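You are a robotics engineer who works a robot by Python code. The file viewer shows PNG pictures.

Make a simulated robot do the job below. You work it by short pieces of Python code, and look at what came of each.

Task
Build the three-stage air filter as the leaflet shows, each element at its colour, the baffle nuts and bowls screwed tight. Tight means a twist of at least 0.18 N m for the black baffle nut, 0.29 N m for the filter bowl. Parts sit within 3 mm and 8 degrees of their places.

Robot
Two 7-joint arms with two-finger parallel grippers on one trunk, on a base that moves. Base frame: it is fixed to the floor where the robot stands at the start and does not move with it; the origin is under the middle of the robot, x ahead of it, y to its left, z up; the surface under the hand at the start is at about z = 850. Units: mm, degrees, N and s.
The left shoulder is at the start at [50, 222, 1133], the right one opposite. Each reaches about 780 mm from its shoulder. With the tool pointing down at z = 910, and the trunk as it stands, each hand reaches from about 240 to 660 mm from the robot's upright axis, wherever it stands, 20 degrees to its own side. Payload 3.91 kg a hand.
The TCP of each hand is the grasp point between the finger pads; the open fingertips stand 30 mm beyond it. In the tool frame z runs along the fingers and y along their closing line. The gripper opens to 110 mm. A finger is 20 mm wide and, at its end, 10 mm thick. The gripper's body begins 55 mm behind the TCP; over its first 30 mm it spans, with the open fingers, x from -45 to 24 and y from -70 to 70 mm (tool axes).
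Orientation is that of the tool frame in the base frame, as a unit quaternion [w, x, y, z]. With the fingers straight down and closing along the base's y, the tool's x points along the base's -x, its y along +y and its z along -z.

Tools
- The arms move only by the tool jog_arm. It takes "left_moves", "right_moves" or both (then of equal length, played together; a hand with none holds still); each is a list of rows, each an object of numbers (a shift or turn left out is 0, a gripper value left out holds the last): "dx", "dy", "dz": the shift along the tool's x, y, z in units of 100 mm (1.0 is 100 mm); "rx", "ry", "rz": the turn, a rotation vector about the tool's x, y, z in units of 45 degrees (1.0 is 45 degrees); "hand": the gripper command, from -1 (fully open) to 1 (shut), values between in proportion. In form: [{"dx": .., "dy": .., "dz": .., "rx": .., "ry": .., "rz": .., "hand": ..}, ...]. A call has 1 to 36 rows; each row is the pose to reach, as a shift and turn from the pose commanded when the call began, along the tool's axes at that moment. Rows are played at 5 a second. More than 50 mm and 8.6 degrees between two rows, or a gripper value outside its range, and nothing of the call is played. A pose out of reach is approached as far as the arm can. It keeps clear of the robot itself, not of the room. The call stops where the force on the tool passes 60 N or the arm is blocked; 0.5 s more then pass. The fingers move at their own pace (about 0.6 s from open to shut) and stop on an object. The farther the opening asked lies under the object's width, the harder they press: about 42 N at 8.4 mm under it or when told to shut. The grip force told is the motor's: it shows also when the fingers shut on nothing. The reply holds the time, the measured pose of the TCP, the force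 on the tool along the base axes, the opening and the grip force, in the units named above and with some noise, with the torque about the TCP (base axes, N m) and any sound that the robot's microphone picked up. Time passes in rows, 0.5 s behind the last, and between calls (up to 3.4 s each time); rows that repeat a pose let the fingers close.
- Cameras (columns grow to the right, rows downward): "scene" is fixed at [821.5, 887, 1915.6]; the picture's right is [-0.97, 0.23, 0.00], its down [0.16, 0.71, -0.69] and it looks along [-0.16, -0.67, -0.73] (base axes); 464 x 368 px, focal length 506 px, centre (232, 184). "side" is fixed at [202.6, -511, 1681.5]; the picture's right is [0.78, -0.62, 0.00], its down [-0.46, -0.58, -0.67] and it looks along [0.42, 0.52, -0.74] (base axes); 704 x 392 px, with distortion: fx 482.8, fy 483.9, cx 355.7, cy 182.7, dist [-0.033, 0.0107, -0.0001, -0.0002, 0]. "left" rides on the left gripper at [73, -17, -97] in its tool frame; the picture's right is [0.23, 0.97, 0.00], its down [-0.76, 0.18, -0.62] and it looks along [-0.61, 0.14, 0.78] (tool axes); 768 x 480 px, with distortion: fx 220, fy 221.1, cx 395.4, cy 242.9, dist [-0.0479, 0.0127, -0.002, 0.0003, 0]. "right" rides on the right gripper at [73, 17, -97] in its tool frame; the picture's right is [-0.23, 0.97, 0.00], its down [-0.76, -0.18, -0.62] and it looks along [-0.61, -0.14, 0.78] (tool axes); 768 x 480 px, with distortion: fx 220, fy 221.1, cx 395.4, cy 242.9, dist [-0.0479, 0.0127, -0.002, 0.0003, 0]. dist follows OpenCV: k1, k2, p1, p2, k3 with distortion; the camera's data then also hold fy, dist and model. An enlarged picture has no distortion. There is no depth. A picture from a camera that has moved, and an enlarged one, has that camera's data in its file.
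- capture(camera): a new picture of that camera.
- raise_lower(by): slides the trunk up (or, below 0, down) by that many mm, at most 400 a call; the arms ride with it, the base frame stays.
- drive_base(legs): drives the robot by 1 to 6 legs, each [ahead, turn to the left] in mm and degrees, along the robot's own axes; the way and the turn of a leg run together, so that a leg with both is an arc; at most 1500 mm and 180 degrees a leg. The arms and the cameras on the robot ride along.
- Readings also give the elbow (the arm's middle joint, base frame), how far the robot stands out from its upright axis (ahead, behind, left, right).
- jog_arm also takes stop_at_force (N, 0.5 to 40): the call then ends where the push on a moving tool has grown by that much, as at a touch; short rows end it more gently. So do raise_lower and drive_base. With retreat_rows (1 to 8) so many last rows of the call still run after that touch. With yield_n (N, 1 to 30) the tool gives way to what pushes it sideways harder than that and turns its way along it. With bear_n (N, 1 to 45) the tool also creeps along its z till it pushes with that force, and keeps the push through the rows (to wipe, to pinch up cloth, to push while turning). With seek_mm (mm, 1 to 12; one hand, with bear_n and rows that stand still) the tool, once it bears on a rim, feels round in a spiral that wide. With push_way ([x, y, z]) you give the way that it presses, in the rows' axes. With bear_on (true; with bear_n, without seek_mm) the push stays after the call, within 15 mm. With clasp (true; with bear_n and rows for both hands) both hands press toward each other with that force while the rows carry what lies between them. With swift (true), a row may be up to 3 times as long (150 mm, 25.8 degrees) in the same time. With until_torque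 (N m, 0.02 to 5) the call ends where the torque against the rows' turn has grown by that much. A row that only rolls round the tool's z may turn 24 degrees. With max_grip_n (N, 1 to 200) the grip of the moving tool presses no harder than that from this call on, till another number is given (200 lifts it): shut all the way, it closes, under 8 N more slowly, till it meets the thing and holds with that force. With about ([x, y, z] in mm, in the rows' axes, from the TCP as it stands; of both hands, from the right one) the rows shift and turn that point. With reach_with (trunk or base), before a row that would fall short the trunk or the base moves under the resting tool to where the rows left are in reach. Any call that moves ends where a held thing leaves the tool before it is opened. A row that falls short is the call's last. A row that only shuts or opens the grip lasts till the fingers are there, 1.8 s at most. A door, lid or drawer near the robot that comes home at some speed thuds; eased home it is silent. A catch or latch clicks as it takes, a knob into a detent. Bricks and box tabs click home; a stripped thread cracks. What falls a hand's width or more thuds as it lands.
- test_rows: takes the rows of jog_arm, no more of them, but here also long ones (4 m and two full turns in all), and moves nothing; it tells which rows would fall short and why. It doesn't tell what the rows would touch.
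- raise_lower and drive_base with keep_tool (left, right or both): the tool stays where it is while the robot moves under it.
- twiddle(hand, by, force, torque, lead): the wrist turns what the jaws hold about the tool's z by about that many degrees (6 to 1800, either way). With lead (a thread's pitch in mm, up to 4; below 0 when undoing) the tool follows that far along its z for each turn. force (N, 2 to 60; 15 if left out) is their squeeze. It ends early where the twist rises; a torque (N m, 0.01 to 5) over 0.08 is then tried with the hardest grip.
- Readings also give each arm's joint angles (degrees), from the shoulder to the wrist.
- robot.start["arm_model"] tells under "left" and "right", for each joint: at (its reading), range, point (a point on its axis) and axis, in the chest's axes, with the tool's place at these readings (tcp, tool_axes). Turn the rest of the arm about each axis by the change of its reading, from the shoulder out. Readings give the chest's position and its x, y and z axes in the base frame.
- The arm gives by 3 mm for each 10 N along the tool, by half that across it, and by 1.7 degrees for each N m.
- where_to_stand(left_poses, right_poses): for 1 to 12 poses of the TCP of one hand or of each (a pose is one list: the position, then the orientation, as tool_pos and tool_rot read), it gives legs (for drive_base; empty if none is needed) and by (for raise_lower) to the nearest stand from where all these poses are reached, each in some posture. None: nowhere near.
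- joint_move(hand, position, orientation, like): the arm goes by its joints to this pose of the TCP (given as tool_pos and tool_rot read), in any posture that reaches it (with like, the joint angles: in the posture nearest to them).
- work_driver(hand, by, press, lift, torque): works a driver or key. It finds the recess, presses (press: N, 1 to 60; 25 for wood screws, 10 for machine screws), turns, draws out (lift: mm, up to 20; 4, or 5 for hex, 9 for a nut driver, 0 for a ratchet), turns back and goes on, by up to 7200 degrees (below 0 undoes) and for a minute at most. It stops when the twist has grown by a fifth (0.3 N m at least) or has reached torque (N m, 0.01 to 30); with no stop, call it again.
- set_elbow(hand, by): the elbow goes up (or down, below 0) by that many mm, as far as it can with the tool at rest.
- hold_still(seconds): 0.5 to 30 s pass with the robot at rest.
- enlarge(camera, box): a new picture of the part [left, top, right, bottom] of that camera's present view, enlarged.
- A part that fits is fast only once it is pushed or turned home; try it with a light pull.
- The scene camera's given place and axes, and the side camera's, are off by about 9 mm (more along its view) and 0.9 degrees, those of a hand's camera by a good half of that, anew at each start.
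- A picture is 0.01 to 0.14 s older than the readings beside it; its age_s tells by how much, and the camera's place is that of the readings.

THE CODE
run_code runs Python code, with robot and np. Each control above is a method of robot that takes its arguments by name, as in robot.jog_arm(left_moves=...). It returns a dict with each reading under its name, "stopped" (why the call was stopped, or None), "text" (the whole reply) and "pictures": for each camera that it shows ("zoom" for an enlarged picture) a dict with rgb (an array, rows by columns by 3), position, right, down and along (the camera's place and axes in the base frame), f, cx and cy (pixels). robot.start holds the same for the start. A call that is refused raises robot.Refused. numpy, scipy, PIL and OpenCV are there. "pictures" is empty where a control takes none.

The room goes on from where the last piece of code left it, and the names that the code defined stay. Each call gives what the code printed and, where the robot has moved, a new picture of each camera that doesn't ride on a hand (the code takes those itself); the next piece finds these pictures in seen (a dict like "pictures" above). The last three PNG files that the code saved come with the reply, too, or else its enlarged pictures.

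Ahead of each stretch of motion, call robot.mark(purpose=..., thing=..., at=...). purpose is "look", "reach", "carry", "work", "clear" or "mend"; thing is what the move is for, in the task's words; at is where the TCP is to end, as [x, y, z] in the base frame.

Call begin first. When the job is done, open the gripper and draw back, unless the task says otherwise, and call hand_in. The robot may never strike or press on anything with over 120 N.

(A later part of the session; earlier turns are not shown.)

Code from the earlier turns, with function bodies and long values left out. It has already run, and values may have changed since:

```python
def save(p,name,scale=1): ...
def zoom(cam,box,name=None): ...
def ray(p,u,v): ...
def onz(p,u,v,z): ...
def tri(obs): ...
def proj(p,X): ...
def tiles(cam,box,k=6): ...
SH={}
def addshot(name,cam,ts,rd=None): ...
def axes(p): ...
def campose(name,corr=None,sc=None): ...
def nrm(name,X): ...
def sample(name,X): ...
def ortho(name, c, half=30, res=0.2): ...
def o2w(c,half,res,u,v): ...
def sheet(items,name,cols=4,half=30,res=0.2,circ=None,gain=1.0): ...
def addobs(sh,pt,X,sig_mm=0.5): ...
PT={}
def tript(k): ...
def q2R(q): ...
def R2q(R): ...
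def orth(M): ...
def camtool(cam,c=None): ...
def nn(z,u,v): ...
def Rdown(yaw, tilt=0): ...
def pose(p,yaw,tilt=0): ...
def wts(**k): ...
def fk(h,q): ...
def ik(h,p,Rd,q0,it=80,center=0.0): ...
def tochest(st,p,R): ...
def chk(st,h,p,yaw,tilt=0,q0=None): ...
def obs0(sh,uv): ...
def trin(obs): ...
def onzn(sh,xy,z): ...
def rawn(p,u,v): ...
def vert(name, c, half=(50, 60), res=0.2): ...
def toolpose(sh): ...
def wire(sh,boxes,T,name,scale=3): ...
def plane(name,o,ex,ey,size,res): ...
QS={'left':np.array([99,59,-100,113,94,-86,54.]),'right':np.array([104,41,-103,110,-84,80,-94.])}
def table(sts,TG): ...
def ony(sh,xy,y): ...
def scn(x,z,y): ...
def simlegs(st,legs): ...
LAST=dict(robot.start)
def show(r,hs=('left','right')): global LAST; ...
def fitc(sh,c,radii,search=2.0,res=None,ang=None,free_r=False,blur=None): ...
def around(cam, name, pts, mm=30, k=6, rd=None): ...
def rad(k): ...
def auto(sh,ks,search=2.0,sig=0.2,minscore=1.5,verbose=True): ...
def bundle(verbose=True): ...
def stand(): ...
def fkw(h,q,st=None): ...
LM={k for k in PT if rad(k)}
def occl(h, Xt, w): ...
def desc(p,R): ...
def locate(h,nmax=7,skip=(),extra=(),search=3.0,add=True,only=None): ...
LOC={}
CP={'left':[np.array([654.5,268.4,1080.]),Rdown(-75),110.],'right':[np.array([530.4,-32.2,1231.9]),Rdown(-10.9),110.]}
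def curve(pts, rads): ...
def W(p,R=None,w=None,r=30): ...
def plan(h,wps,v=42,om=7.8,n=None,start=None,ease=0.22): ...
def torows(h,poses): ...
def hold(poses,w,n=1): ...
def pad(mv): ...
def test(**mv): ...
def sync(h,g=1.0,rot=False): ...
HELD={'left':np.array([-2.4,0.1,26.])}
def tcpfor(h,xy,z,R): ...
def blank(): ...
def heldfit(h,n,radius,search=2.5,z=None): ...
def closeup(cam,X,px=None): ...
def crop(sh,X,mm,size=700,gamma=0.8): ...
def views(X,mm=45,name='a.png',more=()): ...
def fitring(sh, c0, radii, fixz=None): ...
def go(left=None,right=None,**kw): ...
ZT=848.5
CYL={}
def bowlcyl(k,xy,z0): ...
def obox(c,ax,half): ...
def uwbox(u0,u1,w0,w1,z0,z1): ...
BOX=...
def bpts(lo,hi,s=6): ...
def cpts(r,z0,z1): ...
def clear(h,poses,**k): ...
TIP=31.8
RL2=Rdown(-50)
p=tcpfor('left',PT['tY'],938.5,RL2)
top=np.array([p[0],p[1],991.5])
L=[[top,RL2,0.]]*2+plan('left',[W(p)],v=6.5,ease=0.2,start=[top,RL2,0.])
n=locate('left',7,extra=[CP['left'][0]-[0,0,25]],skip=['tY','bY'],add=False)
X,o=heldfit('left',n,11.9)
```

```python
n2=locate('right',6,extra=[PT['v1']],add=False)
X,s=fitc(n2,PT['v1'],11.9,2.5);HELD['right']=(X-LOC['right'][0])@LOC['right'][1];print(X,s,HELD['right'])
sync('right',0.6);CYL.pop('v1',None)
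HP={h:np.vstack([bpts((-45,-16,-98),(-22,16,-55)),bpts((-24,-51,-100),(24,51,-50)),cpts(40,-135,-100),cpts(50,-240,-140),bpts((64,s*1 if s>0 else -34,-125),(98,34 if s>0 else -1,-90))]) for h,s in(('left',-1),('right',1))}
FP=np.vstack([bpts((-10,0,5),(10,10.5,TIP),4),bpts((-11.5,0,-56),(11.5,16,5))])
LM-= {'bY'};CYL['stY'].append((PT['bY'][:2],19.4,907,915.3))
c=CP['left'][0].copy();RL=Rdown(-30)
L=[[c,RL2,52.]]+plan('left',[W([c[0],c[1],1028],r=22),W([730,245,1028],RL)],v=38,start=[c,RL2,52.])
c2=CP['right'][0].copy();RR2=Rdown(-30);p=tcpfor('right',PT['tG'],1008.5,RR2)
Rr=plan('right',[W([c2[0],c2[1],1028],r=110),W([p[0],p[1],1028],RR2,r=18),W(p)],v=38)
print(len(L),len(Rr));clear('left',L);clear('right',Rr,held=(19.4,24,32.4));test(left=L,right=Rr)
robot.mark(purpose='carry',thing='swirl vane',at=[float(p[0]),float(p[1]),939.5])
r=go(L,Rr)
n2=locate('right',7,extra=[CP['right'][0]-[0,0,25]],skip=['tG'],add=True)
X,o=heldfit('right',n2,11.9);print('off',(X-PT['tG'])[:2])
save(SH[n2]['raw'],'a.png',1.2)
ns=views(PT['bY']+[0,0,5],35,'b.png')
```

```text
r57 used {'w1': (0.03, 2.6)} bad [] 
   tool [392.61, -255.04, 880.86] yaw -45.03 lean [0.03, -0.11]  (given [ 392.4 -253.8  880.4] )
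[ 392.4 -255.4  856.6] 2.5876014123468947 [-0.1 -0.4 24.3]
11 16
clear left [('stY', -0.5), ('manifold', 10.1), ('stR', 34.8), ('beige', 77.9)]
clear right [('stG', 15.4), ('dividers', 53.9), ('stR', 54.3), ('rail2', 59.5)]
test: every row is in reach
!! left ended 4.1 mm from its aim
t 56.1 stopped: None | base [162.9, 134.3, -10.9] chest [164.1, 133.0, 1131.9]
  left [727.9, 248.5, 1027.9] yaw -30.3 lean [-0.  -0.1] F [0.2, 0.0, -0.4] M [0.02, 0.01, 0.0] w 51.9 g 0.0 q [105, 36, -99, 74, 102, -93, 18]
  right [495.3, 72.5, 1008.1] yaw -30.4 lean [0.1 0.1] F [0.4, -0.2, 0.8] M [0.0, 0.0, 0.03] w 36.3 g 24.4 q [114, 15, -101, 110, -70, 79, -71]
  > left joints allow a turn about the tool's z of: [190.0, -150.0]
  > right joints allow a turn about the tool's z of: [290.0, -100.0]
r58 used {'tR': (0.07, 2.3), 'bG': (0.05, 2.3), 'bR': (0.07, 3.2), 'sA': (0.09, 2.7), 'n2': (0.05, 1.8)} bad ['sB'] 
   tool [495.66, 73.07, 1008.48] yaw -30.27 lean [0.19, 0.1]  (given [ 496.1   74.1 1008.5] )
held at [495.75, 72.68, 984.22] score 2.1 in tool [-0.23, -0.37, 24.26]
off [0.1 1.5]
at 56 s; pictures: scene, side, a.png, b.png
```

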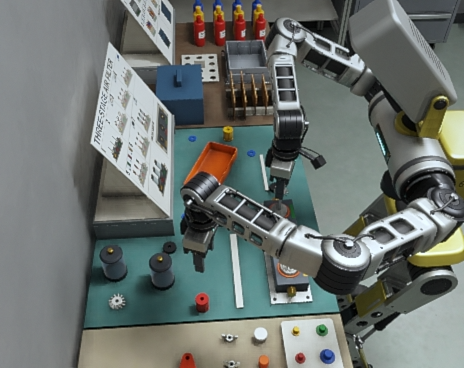

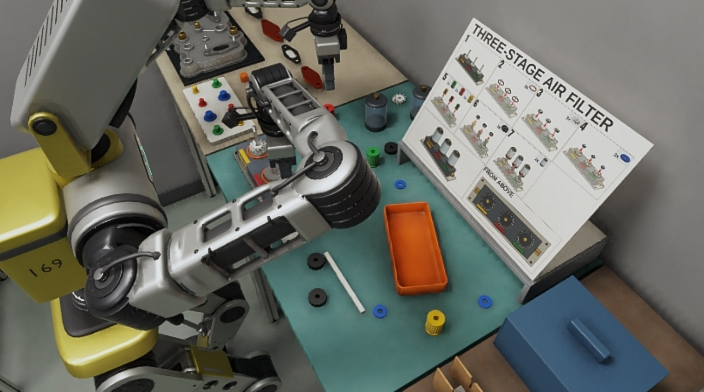

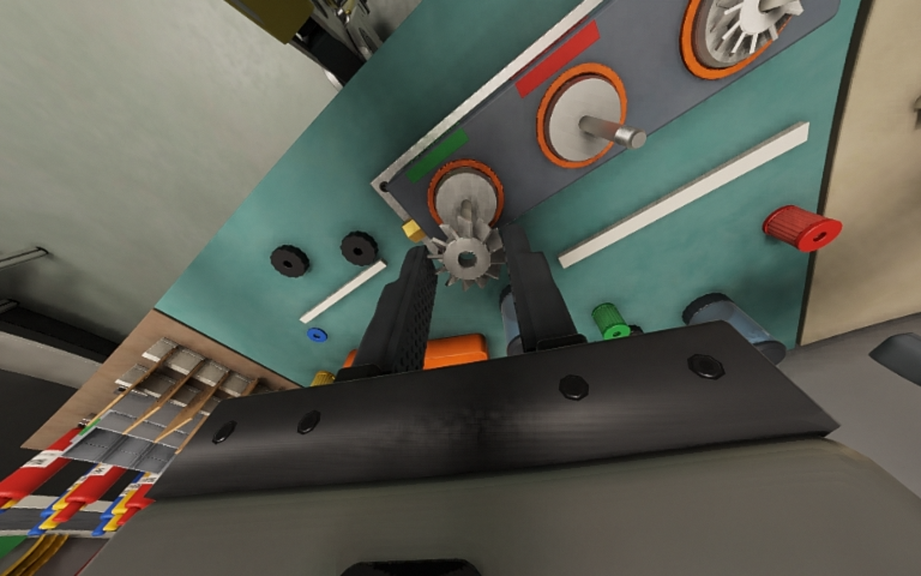

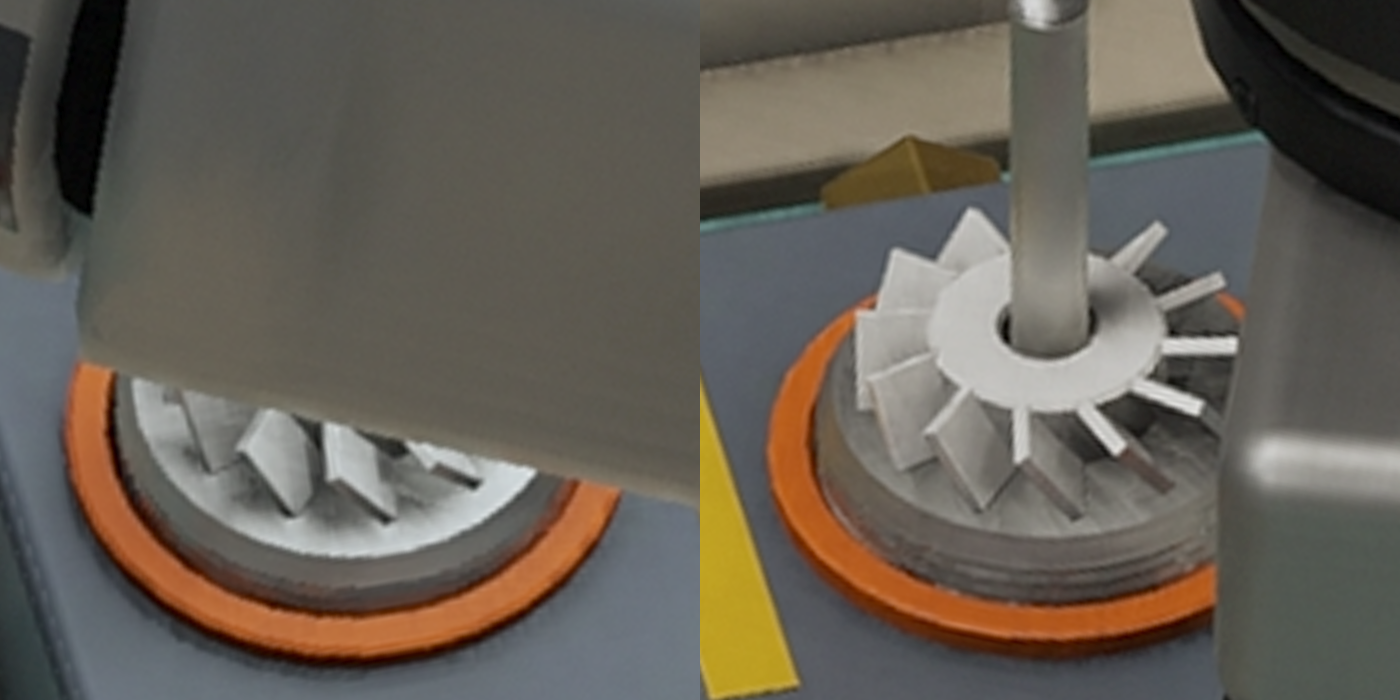

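```python
def center(h,stud,z,R_,n_hold=1,v=6.0,force=8,thing='part',zfinal=None):
    p=tcpfor(h,PT[stud],z,R_);c=CP[h][0];top=np.array([p[0],p[1],c[2]-0.3]);w=CP[h][2]
    L=[[top,R_,w]]*n_hold+plan(h,[W(p)],v=v,ease=0.2,start=[top,R_,w])
    robot.mark(purpose='carry',thing=thing,at=[float(p[0]),float(p[1]),float(zfinal or z)])
    return go(**{h:L},stop_at_force=force)
def look(h,stud,radius,skip=(),mm=30,pic=True,add=False):
    n=locate(h,7,extra=[CP[h][0]-[0,0,HELD[h][2]]],skip=list(skip),add=add)
    X,o=heldfit(h,n,radius);HELD[h]=o;print('off',(X-PT[stud])[:2].round(2).tolist(),'| cmd-loc',(CP[h][0]-LOC[h][0]).round(2).tolist())
    if pic: views(X-[0,0,5],mm,'b.png',more=[n])
    return n
HELD['right']=o;sync('right',0.85)
r=center('right','tG',995,RR2,thing='swirl vane',zfinal=939.5)
n=look('right','tG',11.9,skip=['tG'])
```

```text
t 57.2 stopped: None | base [162.9, 134.3, -10.9] chest [164.2, 133.0, 1131.9]
  right [495.4, 71.9, 995.0] yaw -30.4 lean [0. 0.] F [0.3, -0.5, 0.6] M [0.01, 0.0, 0.0] w 36.3 g 24.4 q [112, 15, -102, 110, -71, 77, -70]
  > right joints allow a turn about the tool's z of: [280.0, -100.0]
r61 used {'tR': (0.06, 2.0), 'bG': (0.1, 2.3), 'bR': (0.09, 2.9), 'sA': (0.08, 2.5), 'sB': (0.06, 1.6), 'n2': (0.02, 1.8), 'n1': (0.03, 1.9)} bad [] 
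   tool [495.74, 71.52, 994.7] yaw -30.30 lean [0.07, 0.06]  (given [495.7  71.6 994. ] )
held at [495.8, 71.14, 970.44] score 1.9 in tool [-0.22, -0.34, 24.26]
off [0.1, -0.05] | cmd-loc [-0.06, 0.11, 0.3]
at 57 s; pictures: scene, side, b.png
```

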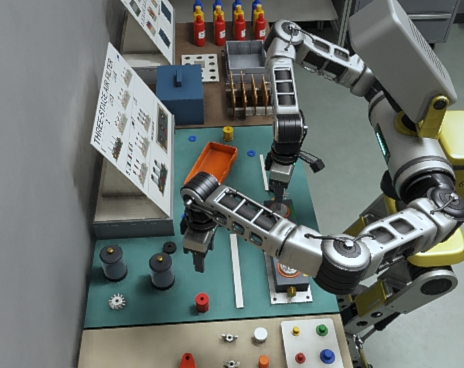

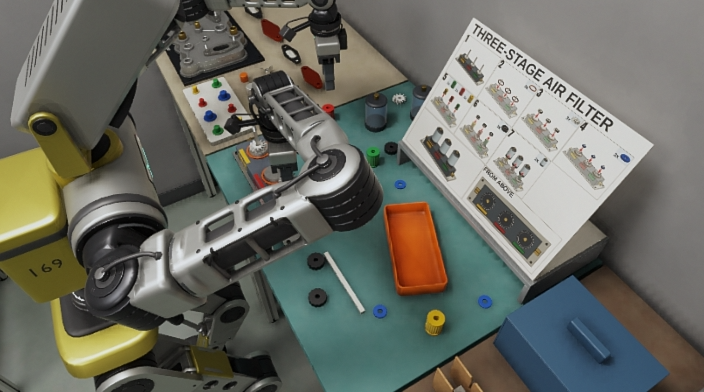

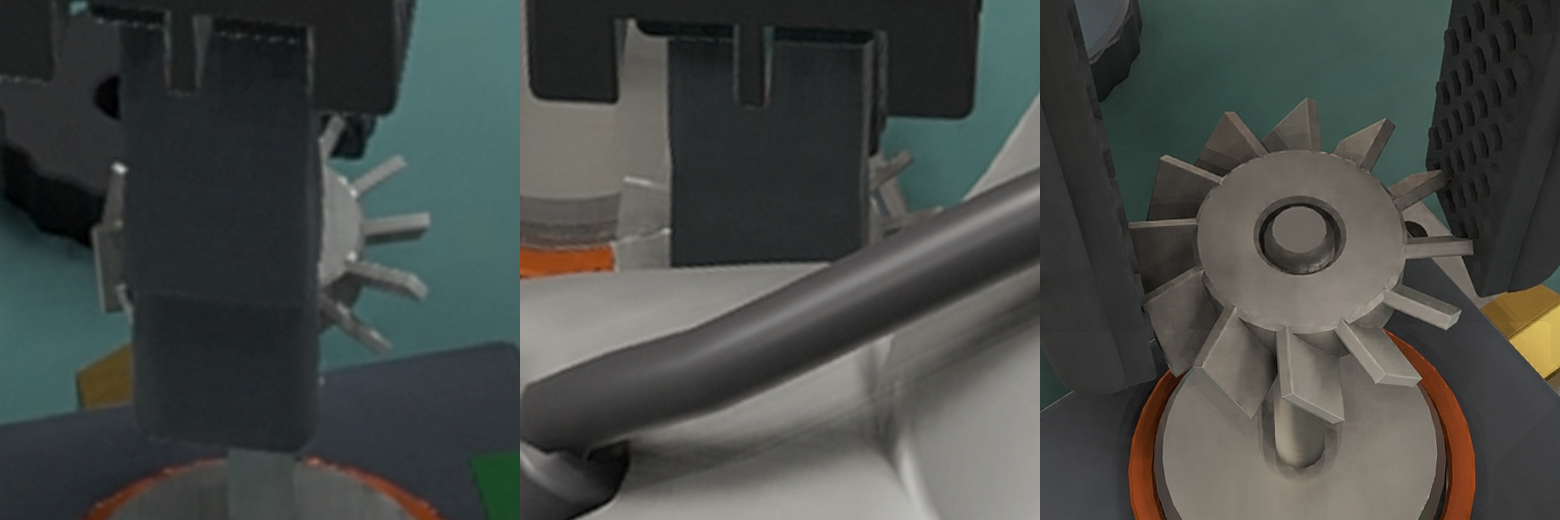

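```python
sync('right',1.0)
r=center('right','tG',907.2+8+HELD['right'][2]-0.3,RR2,n_hold=0,force=10,thing='swirl vane')
n=look('right','tG',11.9,skip=['tG','bG'],mm=35)
```

```text
t 60.2 stopped: None | base [162.9, 134.3, -10.9] chest [163.1, 133.9, 1132.9]
  right [496.4, 69.4, 941.6] yaw -30.3 lean [0.2 0.4] F [0.8, 3.2, 0.9] M [0.06, 0.02, -0.01] w 36.3 g 24.5 q [108, 14, -108, 111, -78, 72, -68]
  > right joints allow a turn about the tool's z of: [280.0, -100.0]
r64 used {'tR': (0.0, 2.5), 'bR': (0.05, 2.4), 'n2': (0.24, 1.4), 'n1': (0.1, 1.5)} bad ['sA'] 
   tool [495.24, 70.44, 941.24] yaw -30.39 lean [0.23, 0.35]  (given [495.7  71.3 941.2] )
held at [495.44, 70.24, 916.98] score 1.7 in tool [-0.27, -0.25, 24.26]
off [-0.25, -0.96] | cmd-loc [0.43, 1.16, -2.08]
at 60 s; pictures: scene, side, b.png
```

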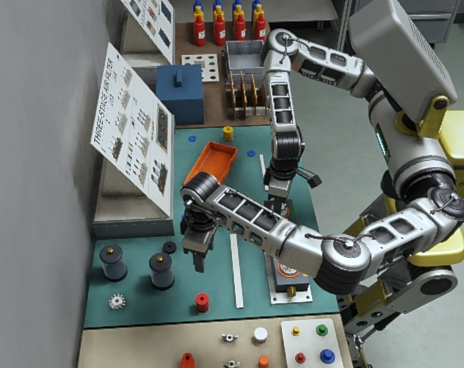

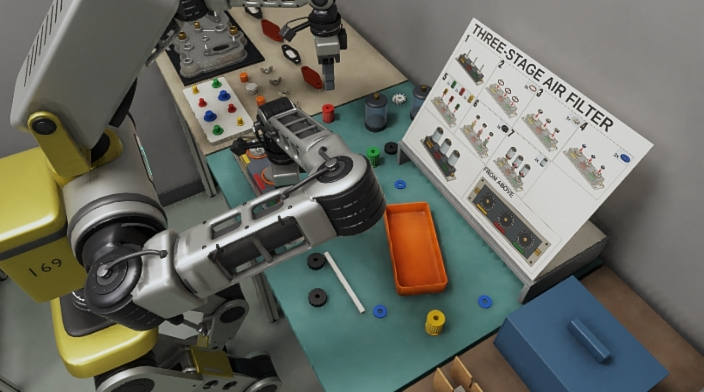

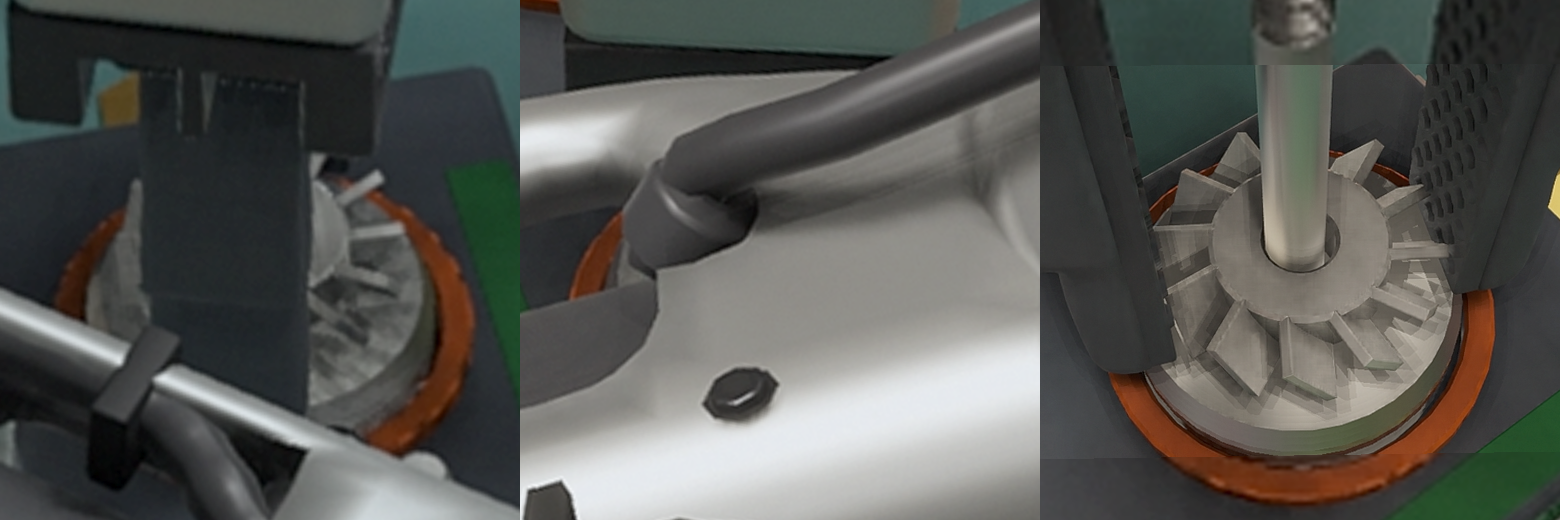

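```python
LM-={'bG'};CYL['stG'].append((PT['bG'][:2],19.4,907,915.3))
c=CP['right'][0].copy()
Rr=[[c,RR2,52.]]+plan('right',[W([c[0],c[1],1028],r=22),W([*PT['w1'][:2],1028],r=25),W([*PT['w1'][:2],1000],w=38)],v=40,start=[c,RR2,52.])
clear('right',Rr);test(right=Rr)
robot.mark(purpose='clear',thing='swirl vane',at=[*map(float,PT['w1'][:2]),1000])
r=go(right=Rr)
ns=views(PT['bG']+[0,0,5],35,'b.png')
legs=[[45,-3],[18,-25]];B=simlegs(LAST['robot x, y, heading'],legs);print(B)
stB=[*B,1132]
for p_,y in(([941,219,881],-30),([941,219,960],-30),([730,245,1028],-30),([937,133,935],-30)): print(chk(stB,'left',p_,y,0,QS['left']))
print(chk(stB,'right',[493,-215,1000],-30,0,QS['right']))
```

```text
clear right [('stG', 0.2), ('manifold', 10.8), ('stR', 28.8), ('n2', 87.5)]
test: every row is in reach
!! right ended 4.4 mm from its aim
t 63.6 stopped: None | base [162.9, 134.3, -10.9] chest [163.8, 134.7, 1131.5]
  right [493.5, -219.8, 1000.4] yaw -29.8 lean [0.1 0.2] F [-0.6, 0.7, -0.2] M [0.01, -0.01, 0.0] w 38.1 g 0.1 q [115, 65, -108, 114, -79, 90, -114]
  > right joints allow a turn about the tool's z of: [290.0, -60.0]
[222.8 116.7 -38.9]
(array([ 79. ,  59.8, -83.9,  51.7,  87.8, -83.9,   0.6]), np.float64(0.0026956196944241005), 31.09269249892442)
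(array([ 91.5,  60.9, -88.5,  53.3,  88.9, -92.7,   1.3]), np.float64(0.0006395882857470427), 22.308149606969707)
(array([  91.1,   92.5,  -73.5,  117.1,   98.1, -105.6,   34.6]), np.float64(0.0007481383308282682), 9.406232345517154)
(array([ 88. ,  49.6, -87.4,  48.6,  88.3, -90. ,   7.9]), np.float64(0.0009559026449586223), 25.03801700999537)
(array([ 106.3,   30.1,  -99. ,  102.9,  -76.4,   86.3, -117.7]), np.float64(2.735593231158197e-06), 28.697777680210294)
at 64 s; pictures: scene, side, b.png
```

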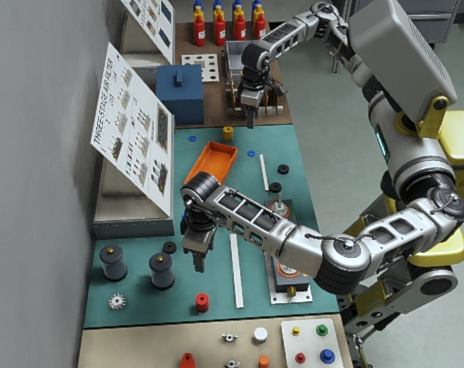

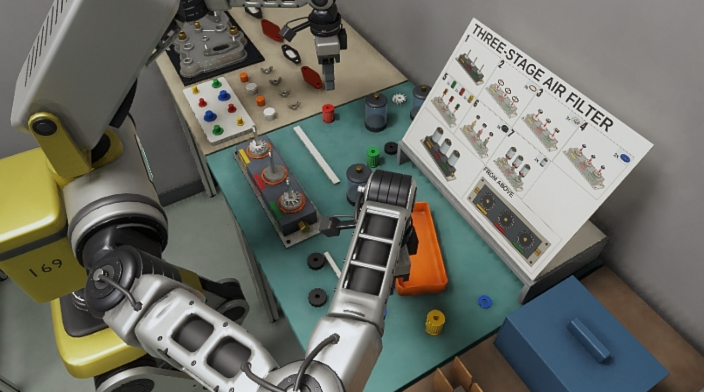

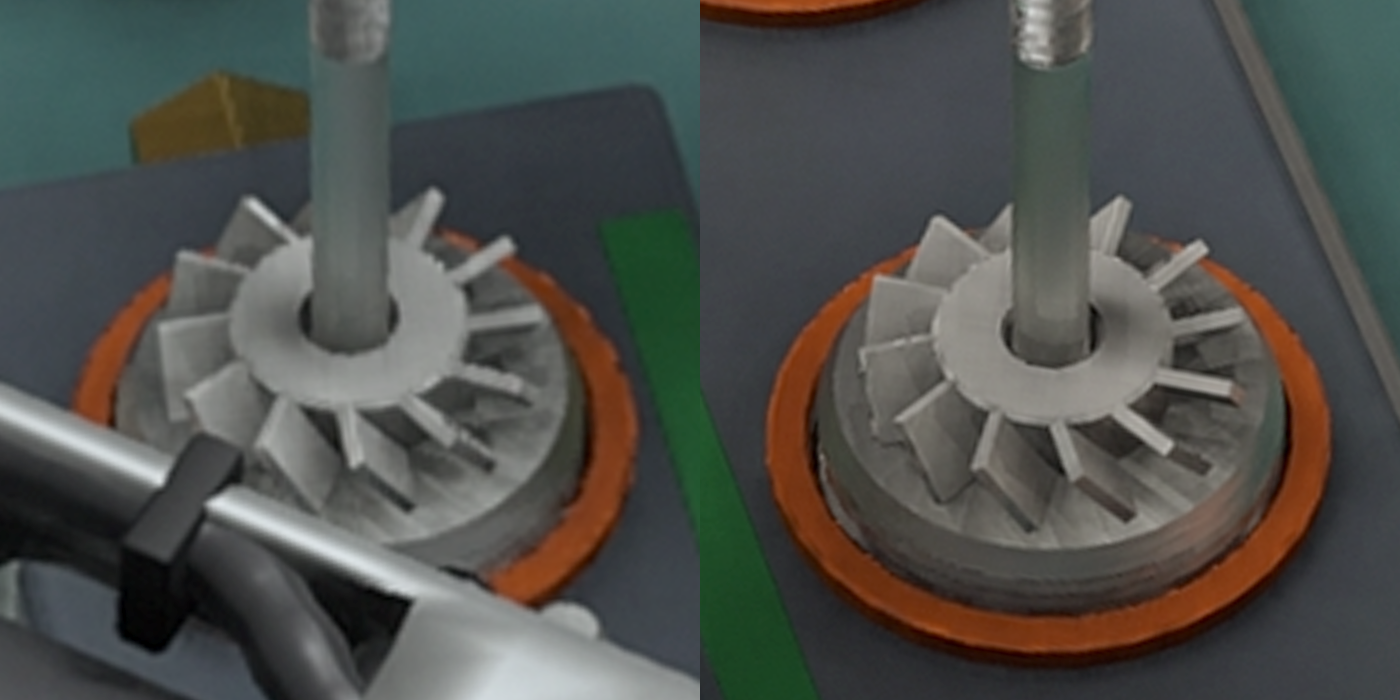

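```python
robot.mark(purpose='reach',thing='swirl vane',at=[*map(float,PT['v3'][:2]),881])
r=robot.drive_base(legs=legs,keep_tool='both');show(r)
n=locate('left',7);save(SH[n]['raw'],'a.png',1.2)
```

```text
t 69.1 stopped: None | base [217.3, 114.3, -39.4] chest [219.9, 117.0, 1132.4]
  left [730.2, 244.5, 1027.6] yaw -30.7 lean [-0.2 -0.2] F [-0.1, 0.0, -0.9] M [0.03, -0.02, 0.01] w 51.9 g 0.1 q [113, 93, -95, 117, 98, -106, 34]
  right [488.4, -220.8, 1002.2] yaw -30.6 lean [ 0.1 -0.1] F [0.1, 0.1, 0.4] M [-0.02, 0.0, -0.03] w 38.1 g 0.1 q [109, 30, -102, 103, -75, 84, -119]
l69 used {'eR': (0.04, 2.5), 'b1': (0.03, 2.5), 'eG': (0.04, 2.1), 'w3': (0.02, 2.4), 'w2': (0.01, 2.0)} bad [] 
   tool [729.58, 243.46, 1027.72] yaw -30.63 lean [-0.22, -0.16]  (given [ 730.4  243.5 1028. ] )
at 69 s; pictures: scene, side, a.png
```

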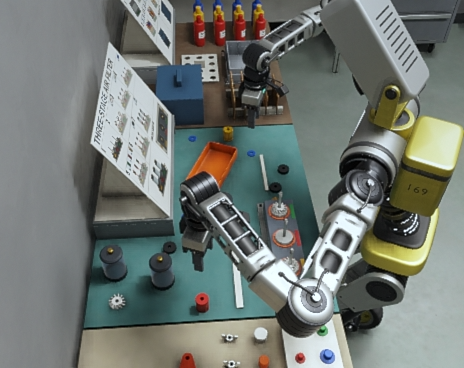

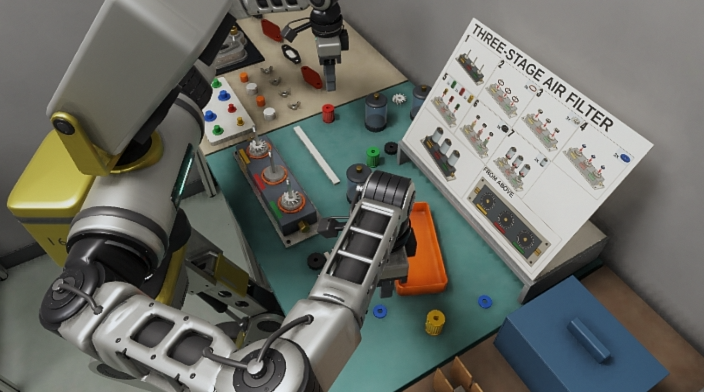

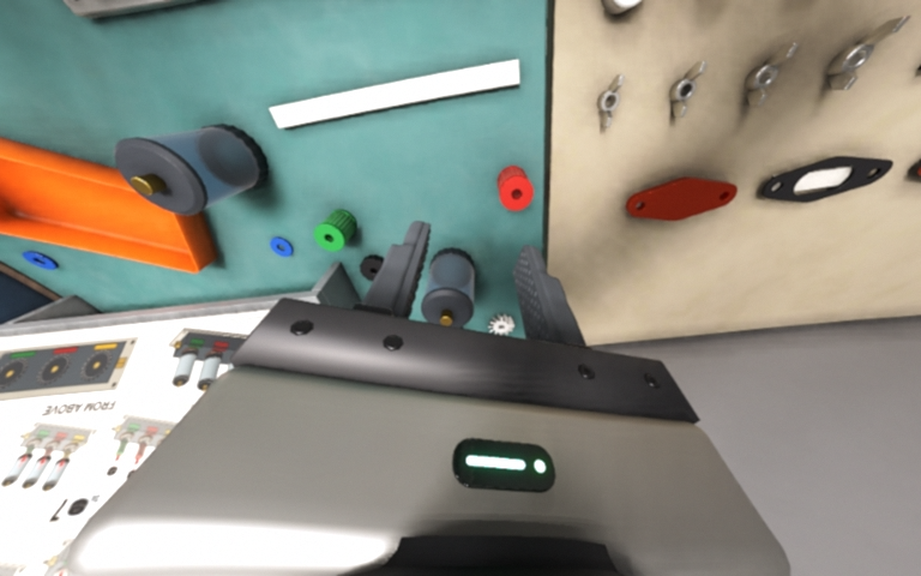

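```python
sync('left',1.0,rot=True)
BOX['wall']=uwbox(965,1100,-1000,1000,ZT,2000)
xy=PT['v3'][:2]
for y in(-20,-40,-55,-70,-85):
    L=plan('left',[W([*xy,1010],Rdown(y),r=55),W([*xy,881],w=56)],v=36);print(y,end=' ');clear('left',L,skip=['v3'])
RL=Rdown(-70)
L=plan('left',[W([*xy,1012],RL,r=50),W([*xy,900],w=54)],v=36);d=clear('left',L);test(left=L)
```

```text
-20 clear left [('b3', 4.1), ('wall', 21.0), ('beige', 27.6), ('b2', 37.4)]
-40 clear left [('b3', 5.9), ('wall', 21.1), ('beige', 29.2), ('b2', 39.1)]
-55 clear left [('b3', 16.3), ('wall', 17.7), ('beige', 34.0), ('b2', 38.8)]
-70 clear left [('b3', 11.3), ('wall', 14.8), ('b2', 40.9), ('beige', 41.4)]
-85 clear left [('b3', 13.1), ('wall', 15.7), ('b2', 40.9), ('beige', 51.0)]
clear left [('v3', 13.9), ('wall', 14.8), ('b3', 22.5), ('b2', 42.0)]
test: every row is in reach
at 69 s; pictures: scene, side
```

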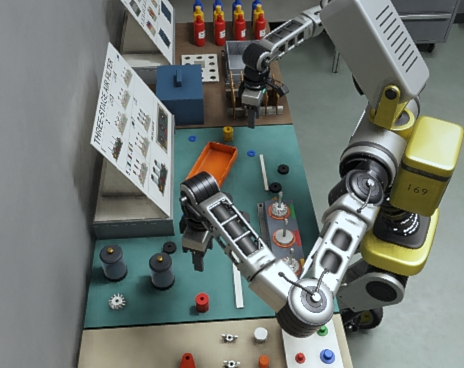

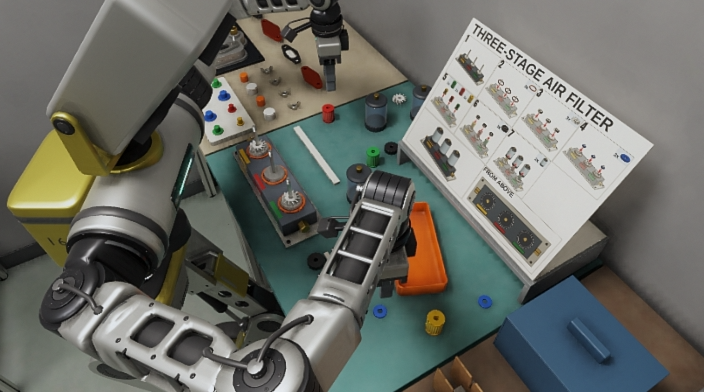

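```python
RL=Rdown(-55)
L=plan('left',[W([*xy,1012],RL,r=50),W([*xy,900],w=54)],v=32,ease=0.28);d=clear('left',L);test(left=L)
robot.mark(purpose='reach',thing='swirl vane',at=[*map(float,xy),881])
r=go(L)
n=locate('left',7,extra=[PT['v3']],search=4);save(SH[n]['raw'],'a.png',1.2)
sheet([(n,PT['v3'],'v3',[11.9])],'b.png',cols=1,half=35,res=0.1)
```

```text
clear left [('v3', 13.9), ('wall', 17.7), ('b3', 22.3), ('beige', 35.0)]
test: every row is in reach
t 72.5 stopped: None | base [217.3, 114.3, -39.4] chest [219.9, 116.9, 1132.6]
  left [943.2, 220.4, 900.4] yaw -55.2 lean [0. 0.] F [0.1, -0.5, -0.1] M [0.0, -0.01, 0.0] w 54.1 g 0.1 q [89, 60, -99, 52, 96, -82, -25]
  > left joints allow a turn about the tool's z of: [140.0, -190.0]
l70 used {'v3': (0.03, 2.8)} bad [] 
   tool [942.38, 218.95, 899.87] yaw -55.26 lean [-0.05, -0.0]  (given [943.5 219.  900.3] )
at 73 s; pictures: scene, side, a.png, b.png
```

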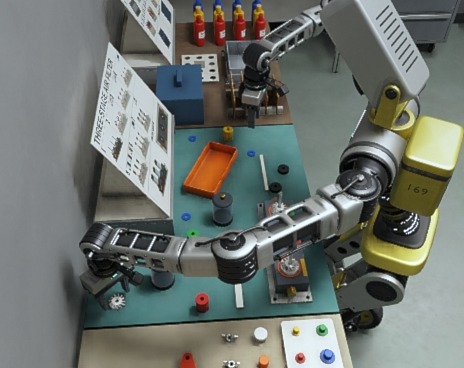

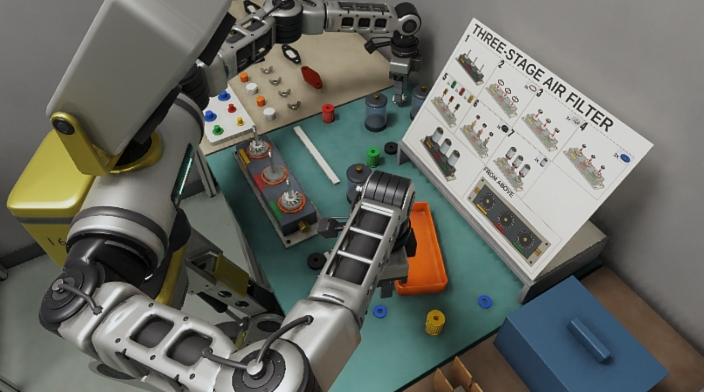

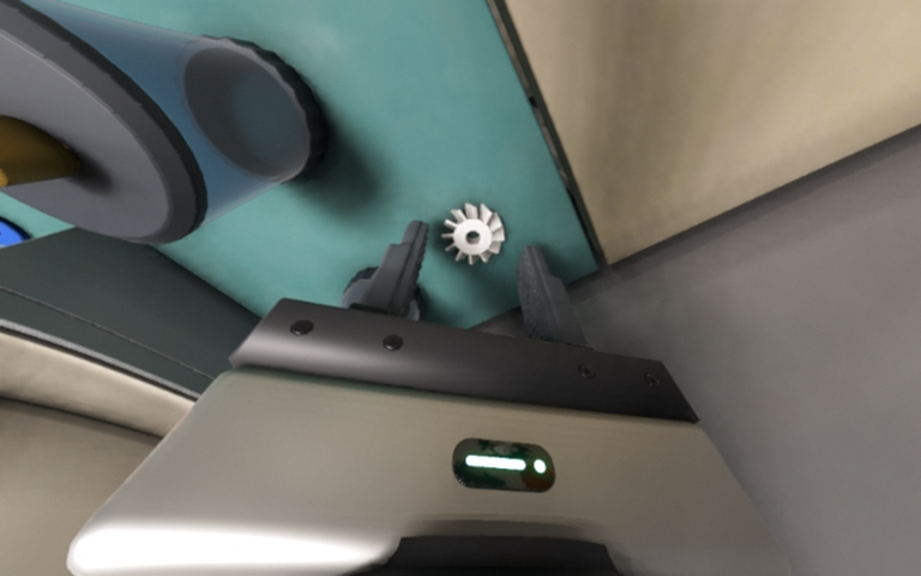

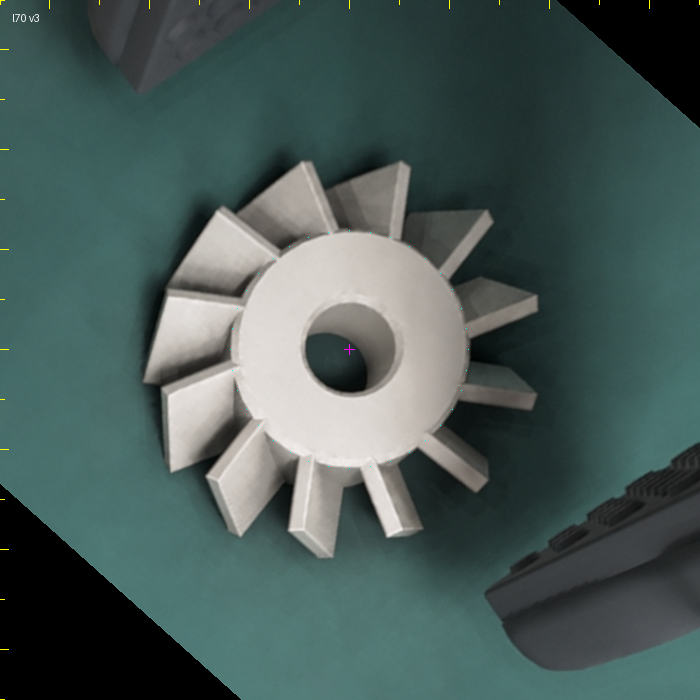

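```python
sync('left',1.0);LM.discard('v3');CYL.pop('v3')
L=plan('left',[W([*xy,881.2],w=50)],v=8);L+=hold(L,0.)
robot.mark(purpose='reach',thing='swirl vane',at=[*map(float,xy),881.2])
r=go(L,max_grip_n=25)
assert 35<r['left_grip_width']<39
n=locate('left',6,extra=[PT['v3']],add=False)
X,s,rr=fitc(n,PT['v3'],11.9,2.5,free_r=True);print(X,s,rr,(X-LOC['left'][0])@LOC['left'][1])
for k in('l43','r57'):
    X_,s_,rr_=fitc(k,PT['v2' if k[0]=='l' else 'v1'],11.9,2.5,free_r=True);print(k,rr_,toolpose(k)[0][2])
HELD['left']=(X-LOC['left'][0])@LOC['left'][1]
c=CP['left'][0].copy()
L=plan('left',[W([c[0]-2,c[1]+2,1020],r=45),W([750,215,1028])],v=34,ease=0.28);clear('left',L,held=(19.4,24,32.5));test(left=L)
robot.mark(purpose='carry',thing='swirl vane',at=[*map(float,PT['tR'][:2]),939.5])
r=go(L)
```

```text
t 74.6 stopped: None | base [217.3, 114.3, -39.4] chest [219.9, 116.9, 1132.6]
  left [941.5, 219.5, 878.9] yaw -55.2 lean [-0.1  0.1] F [-0.9, -0.8, 0.0] M [-0.03, 0.05, 0.01] w 36.0 g 22.5 q [86, 60, -98, 51, 96, -80, -25]
  > left joints allow a turn about the tool's z of: [140.0, -190.0]
l71 used {} bad [] 
   tool [940.52, 219.07, 881.44] yaw -55.08 lean [-0.06, -0.0]  (given [940.5 219.1 881.4] )
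[941.2 218.4 856.6] 2.497813747804452 11.972078207582454 [-0.9  0.2 24.9]
l43 11.852751063913898 880.4026558530087
r57 11.93589904682549 880.8601556340863
clear left [('b3', 16.5), ('wall', 17.8), ('b2', 38.8), ('beige', 39.8)]
test: every row is in reach
t 77.5 stopped: None | base [217.3, 114.3, -39.4] chest [221.0, 117.4, 1133.9]
  left [748.8, 216.7, 1027.2] yaw -55.0 lean [0. 0.] F [-0.5, 0.5, -0.7] M [0.0, -0.01, 0.01] w 36.0 g 22.7 q [109, 86, -93, 112, 97, -104, 11]
  > left joints allow a turn about the tool's z of: [180.0, -160.0]
at 78 s; pictures: scene, side, 483_zoom.png, 484_zoom.png
```

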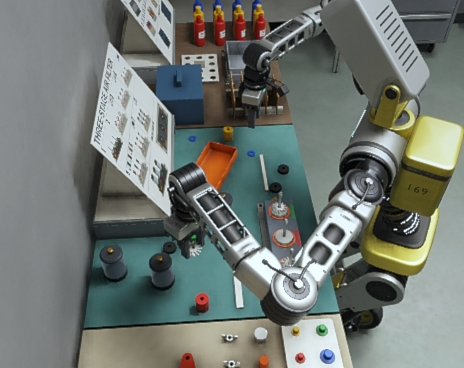

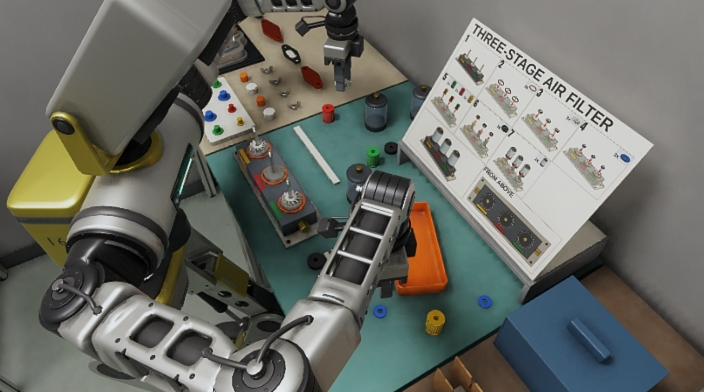

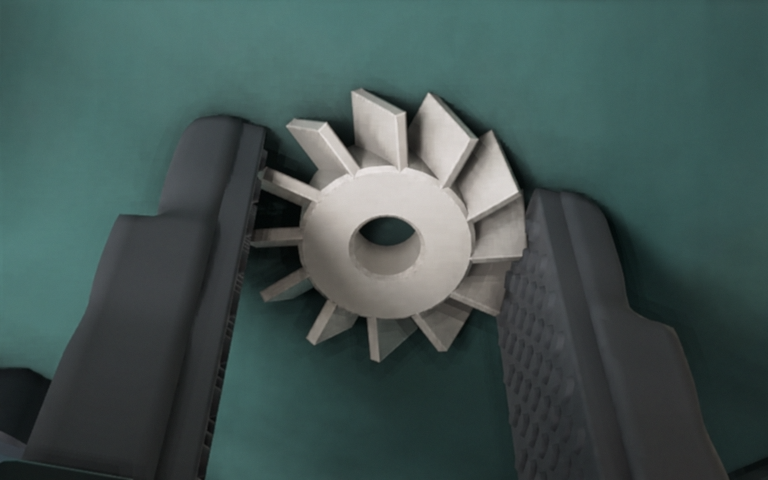

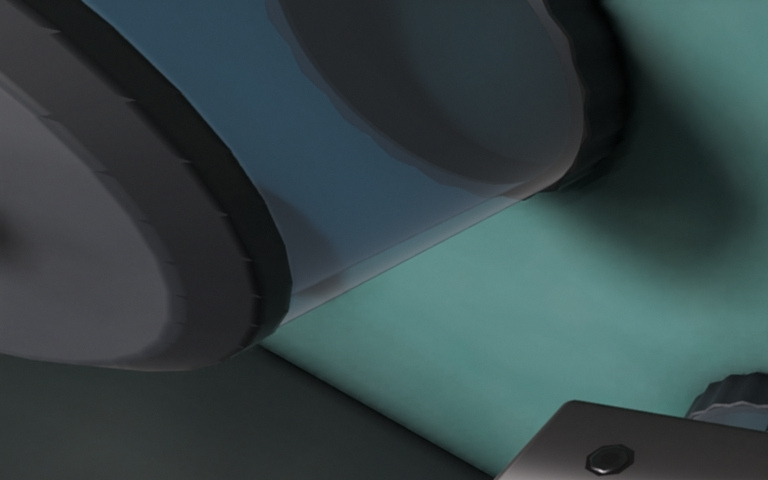

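```python
HELD['left'][2]=24.0
TG=[('left','Ylo',[524.6,249,950],-40,0),('left','Ybowl',[524.6,249,1080],-40,0),('left','Rlo',[510,160,939],-40,0),
('right','w3',[735,-7,881],-9,3),('left','w3',[735,-7,881],-9,3),('left','n3',[796,91,881],-99,6),('left','b2',[825,184,930],-9,0),('left','b2hi',[825,184,1000],-9,0),
('right','n1',[419,-121,881],-45,0),('right','n1hi',[440,-80,980],-45,0),('right','w2',[659,-326,881],-25,0),('right','Rlo',[510,160,945],-20,0),('right','Ylo',[524.6,249,955],-20,0),('right','Yhi',[524.6,249,1040],-20,0)]
table([[190,127,-11,1133],[198,129,-11,1133],[185,140,-11,1133],[185,140,-9,1133],[190,150,-12,1133],[190,130,-7,1133]],TG)
print(LAST['robot x, y, heading'],LAST['chest position'])
```

```text
[190,127,-11,1133][198,129,-11,1133][185,140,-11,1133] [185,140,-9,1133][190,150,-12,1133] [190,130,-7,1133]
l Ylo           e0 m8 j4 el136    e0 m7 j4 el137   e0 m10 j4 el134   e0 m12 j4 el132    e0 m9 j4 el135   e0 m12 j4 el132
l Ybowl        e0 m16 j4 el128   e0 m15 j4 el129   e0 m18 j4 el126   e0 m19 j4 el125   e0 m17 j4 el127   e0 m19 j4 el125
l Rlo          e0 m15 j4 el129   e0 m14 j4 el130   e0 m18 j4 el126   e0 m19 j4 el125   e0 m17 j4 el127   e0 m19 j4 el125
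r w3            e0 m28 j2 el54    e0 m30 j2 el58    e0 m29 j2 el52    e0 m33 j2 el56    e0 m29 j2 el53    e0 m36 j6 el61
l w3            e0 m17 j2 el41    e0 m18 j2 el44    e0 m11 j2 el31     e0 m5 j2 el22    e0 m12 j2 el32     e0 m5 j2 el25
l n3            e0 m29 j2 el37    e0 m31 j2 el42    e0 m23 j2 el28    e0 m14 j4 el16    e0 m25 j2 el33    e0 m15 j2 el18
l b2            e0 m25 j6 el40    e0 m26 j6 el44    e0 m25 j6 el33    e0 m23 j4 el25    e0 m25 j6 el38    e0 m22 j4 el24
l b2hi          e0 m20 j6 el38    e0 m20 j6 el43    e0 m19 j6 el31    e0 m18 j4 el20    e0 m19 j6 el36    e0 m18 j4 el20
r n1            e0 m3 j4 el141    e0 m1 j4 el143    e0 m4 j4 el140    e0 m2 j4 el142    e0 m4 j4 el140    e3 m0 j4 el144
r n1hi          e0 m6 j4 el138    e0 m4 j4 el140    e0 m7 j4 el137    e0 m5 j4 el139    e0 m7 j4 el137    e0 m3 j4 el141
r w2            e0 m24 j7 el64    e0 m25 j7 el66    e0 m20 j7 el59    e0 m22 j7 el62    e0 m19 j7 el58    e0 m25 j7 el69
r Rlo          e0 m20 j2 el100   e0 m21 j2 el102   e0 m23 j2 el101   e0 m25 j2 el103   e0 m24 j2 el103   e0 m25 j2 el104
r Ylo            e0 m3 j2 el78     e0 m4 j2 el81     e0 m6 j2 el80     e0 m8 j2 el82     e0 m7 j2 el83     e0 m8 j2 el83
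r Yhi            e0 m4 j2 el75     e0 m4 j2 el77     e0 m6 j2 el77     e0 m8 j2 el79     e0 m7 j2 el80     e0 m9 j2 el80
[217.3, 114.3, -39.4] [221.0, 117.4, 1133.9]
at 78 s; pictures: none, as the robot has not moved
```

```python
legs=[[-33,1],[-6,27]];print(simlegs([219,116,-39.4],legs))
robot.mark(purpose='carry',thing='swirl vane',at=[*map(float,PT['tR'][:2]),939.5])
r=robot.drive_base(legs=legs,keep_tool='both');show(r)
n=locate('left',7,extra=[CP['left'][0]-[0,0,24]]);sync('left',1.0,rot=True)
X,o=heldfit('left',n,11.9);HELD['left']=o
save(SH[n]['raw'],'a.png',1.2)
```

```text
[187.9 139.2 -11.4]
t 83.5 stopped: None | base [194.4, 141.6, -11.4] chest [190.0, 140.1, 1135.8]
  left [749.2, 216.3, 1027.3] yaw -55.2 lean [-0.   0.2] F [0.3, -0.5, 0.5] M [0.04, 0.01, -0.01] w 36.0 g 21.8 q [103, 32, -96, 74, 100, -94, -2]
  right [490.7, -220.5, 1000.3] yaw -30.5 lean [0.2 0.2] F [0.3, -0.3, 0.5] M [-0.01, 0.01, 0.0] w 38.1 g 0.0 q [114, 71, -106, 120, -80, 92, -112]
l72 used {'eR': (0.05, 2.6), 'eG': (0.03, 2.0), 'b1': (0.07, 2.5), 'sB': (0.05, 2.8), 'n2': (0.03, 2.2), 'w3': (0.03, 2.2)} bad ['sA'] 
   tool [748.92, 215.38, 1028.03] yaw -55.18 lean [-0.08, 0.09]  (given [ 749.   215.4 1028.4] )
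held at [749.27, 215.14, 1004.03] score 2.3 in tool [-0.45, 0.14, 24.0]
at 83 s; pictures: scene, side, a.png
```

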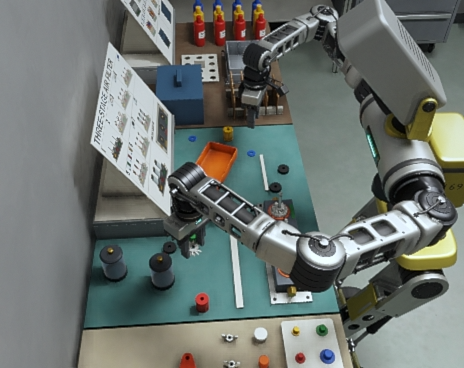

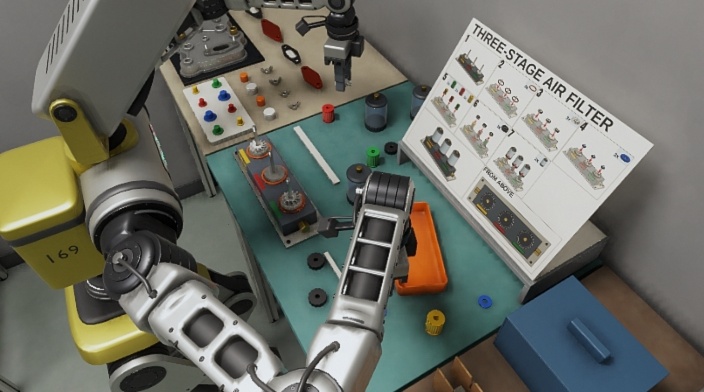

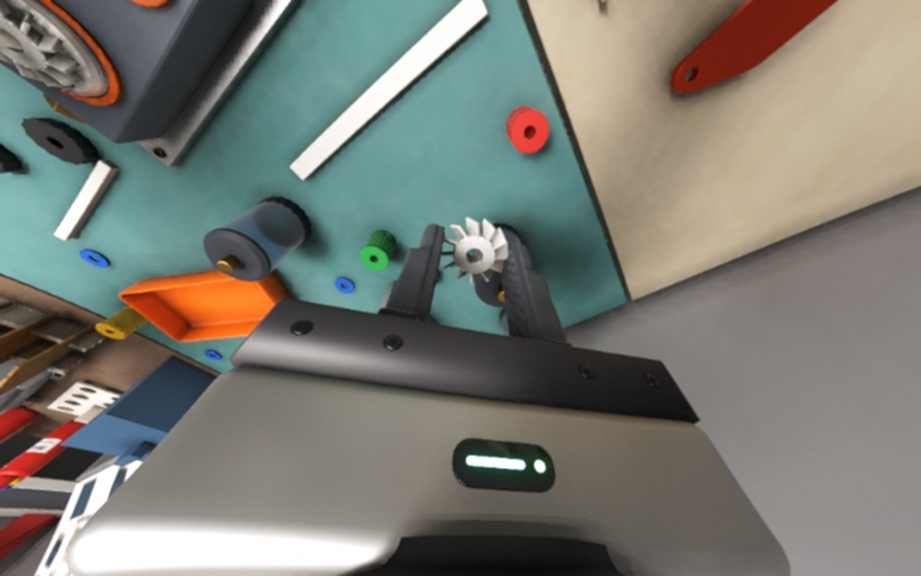

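```python
n2=locate('right',7,search=4);sync('right',1.0,rot=True)
RL=Rdown(-50);p=tcpfor('left',PT['tR'],1008.8,RL)
L=plan('left',[W([p[0],p[1],1026],RL,r=16),W(p)],v=34,ease=0.3)
RR=Rdown(-30);xy=PT['w1'][:2]
Rr=plan('right',[W([*xy,960],RR,r=30),W([*xy,895],w=38)],n=len(L))
clear('left',L,held=(19.4,24,32));clear('right',Rr);test(left=L,right=Rr)
robot.mark(purpose='carry',thing='swirl vane',at=[float(p[0]),float(p[1]),939.5])
r=go(L,Rr)
n=look('left','tR',11.9,skip=['tR'],add=True)
```

```text
r73 used {'w1': (0.11, 2.3), 'eY': (0.11, 2.4), 'w3': (0.03, 2.5)} bad [] 
   tool [489.93, -220.31, 1000.91] yaw -30.42 lean [0.29, 0.08]  (given [ 490.1 -220.  1001.4] )
clear left [('stR', 15.5), ('stY', 57.9), ('stG', 58.4), ('b2', 70.6)]
clear right [('w1', 13.3), ('rail2', 22.8), ('tray', 27.8), ('eY', 64.1)]
test: every row is in reach
t 86.1 stopped: None | base [194.4, 141.6, -11.4] chest [190.0, 140.0, 1135.7]
  left [510.6, 160.1, 1007.9] yaw -50.2 lean [-0.3  0.2] F [-0.8, 0.1, 0.4] M [0.03, -0.02, 0.0] w 36.0 g 22.9 q [107, 34, -93, 126, 105, -87, 53]
  right [492.8, -215.8, 893.9] yaw -29.9 lean [0.3 0.1] F [-0.1, 0.5, 0.7] M [0.0, -0.03, 0.01] w 38.1 g 0.0 q [100, 69, -112, 120, -94, 77, -110]
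  > left joints allow a turn about the tool's z of: [220.0, -160.0]
  > right joints allow a turn about the tool's z of: [280.0, -60.0]
l74 used {'tY': (0.08, 2.4), 'bR': (0.08, 2.6), 'sC': (0.32, 3.1), 'sD': (0.2, 1.8), 'sA': (0.05, 1.7), 'n2': (0.03, 1.8)} bad [] 
   tool [509.5, 161.38, 1008.62] yaw -50.06 lean [-0.14, 0.19]  (given [ 509.4  161.1 1008.7] )
held at [509.87, 161.08, 984.61] score 2.0 in tool [-0.56, 0.08, 24.0]
off [-0.25, 1.08] | cmd-loc [0.22, -1.13, 0.18]
at 86 s; pictures: scene, side, b.png
```

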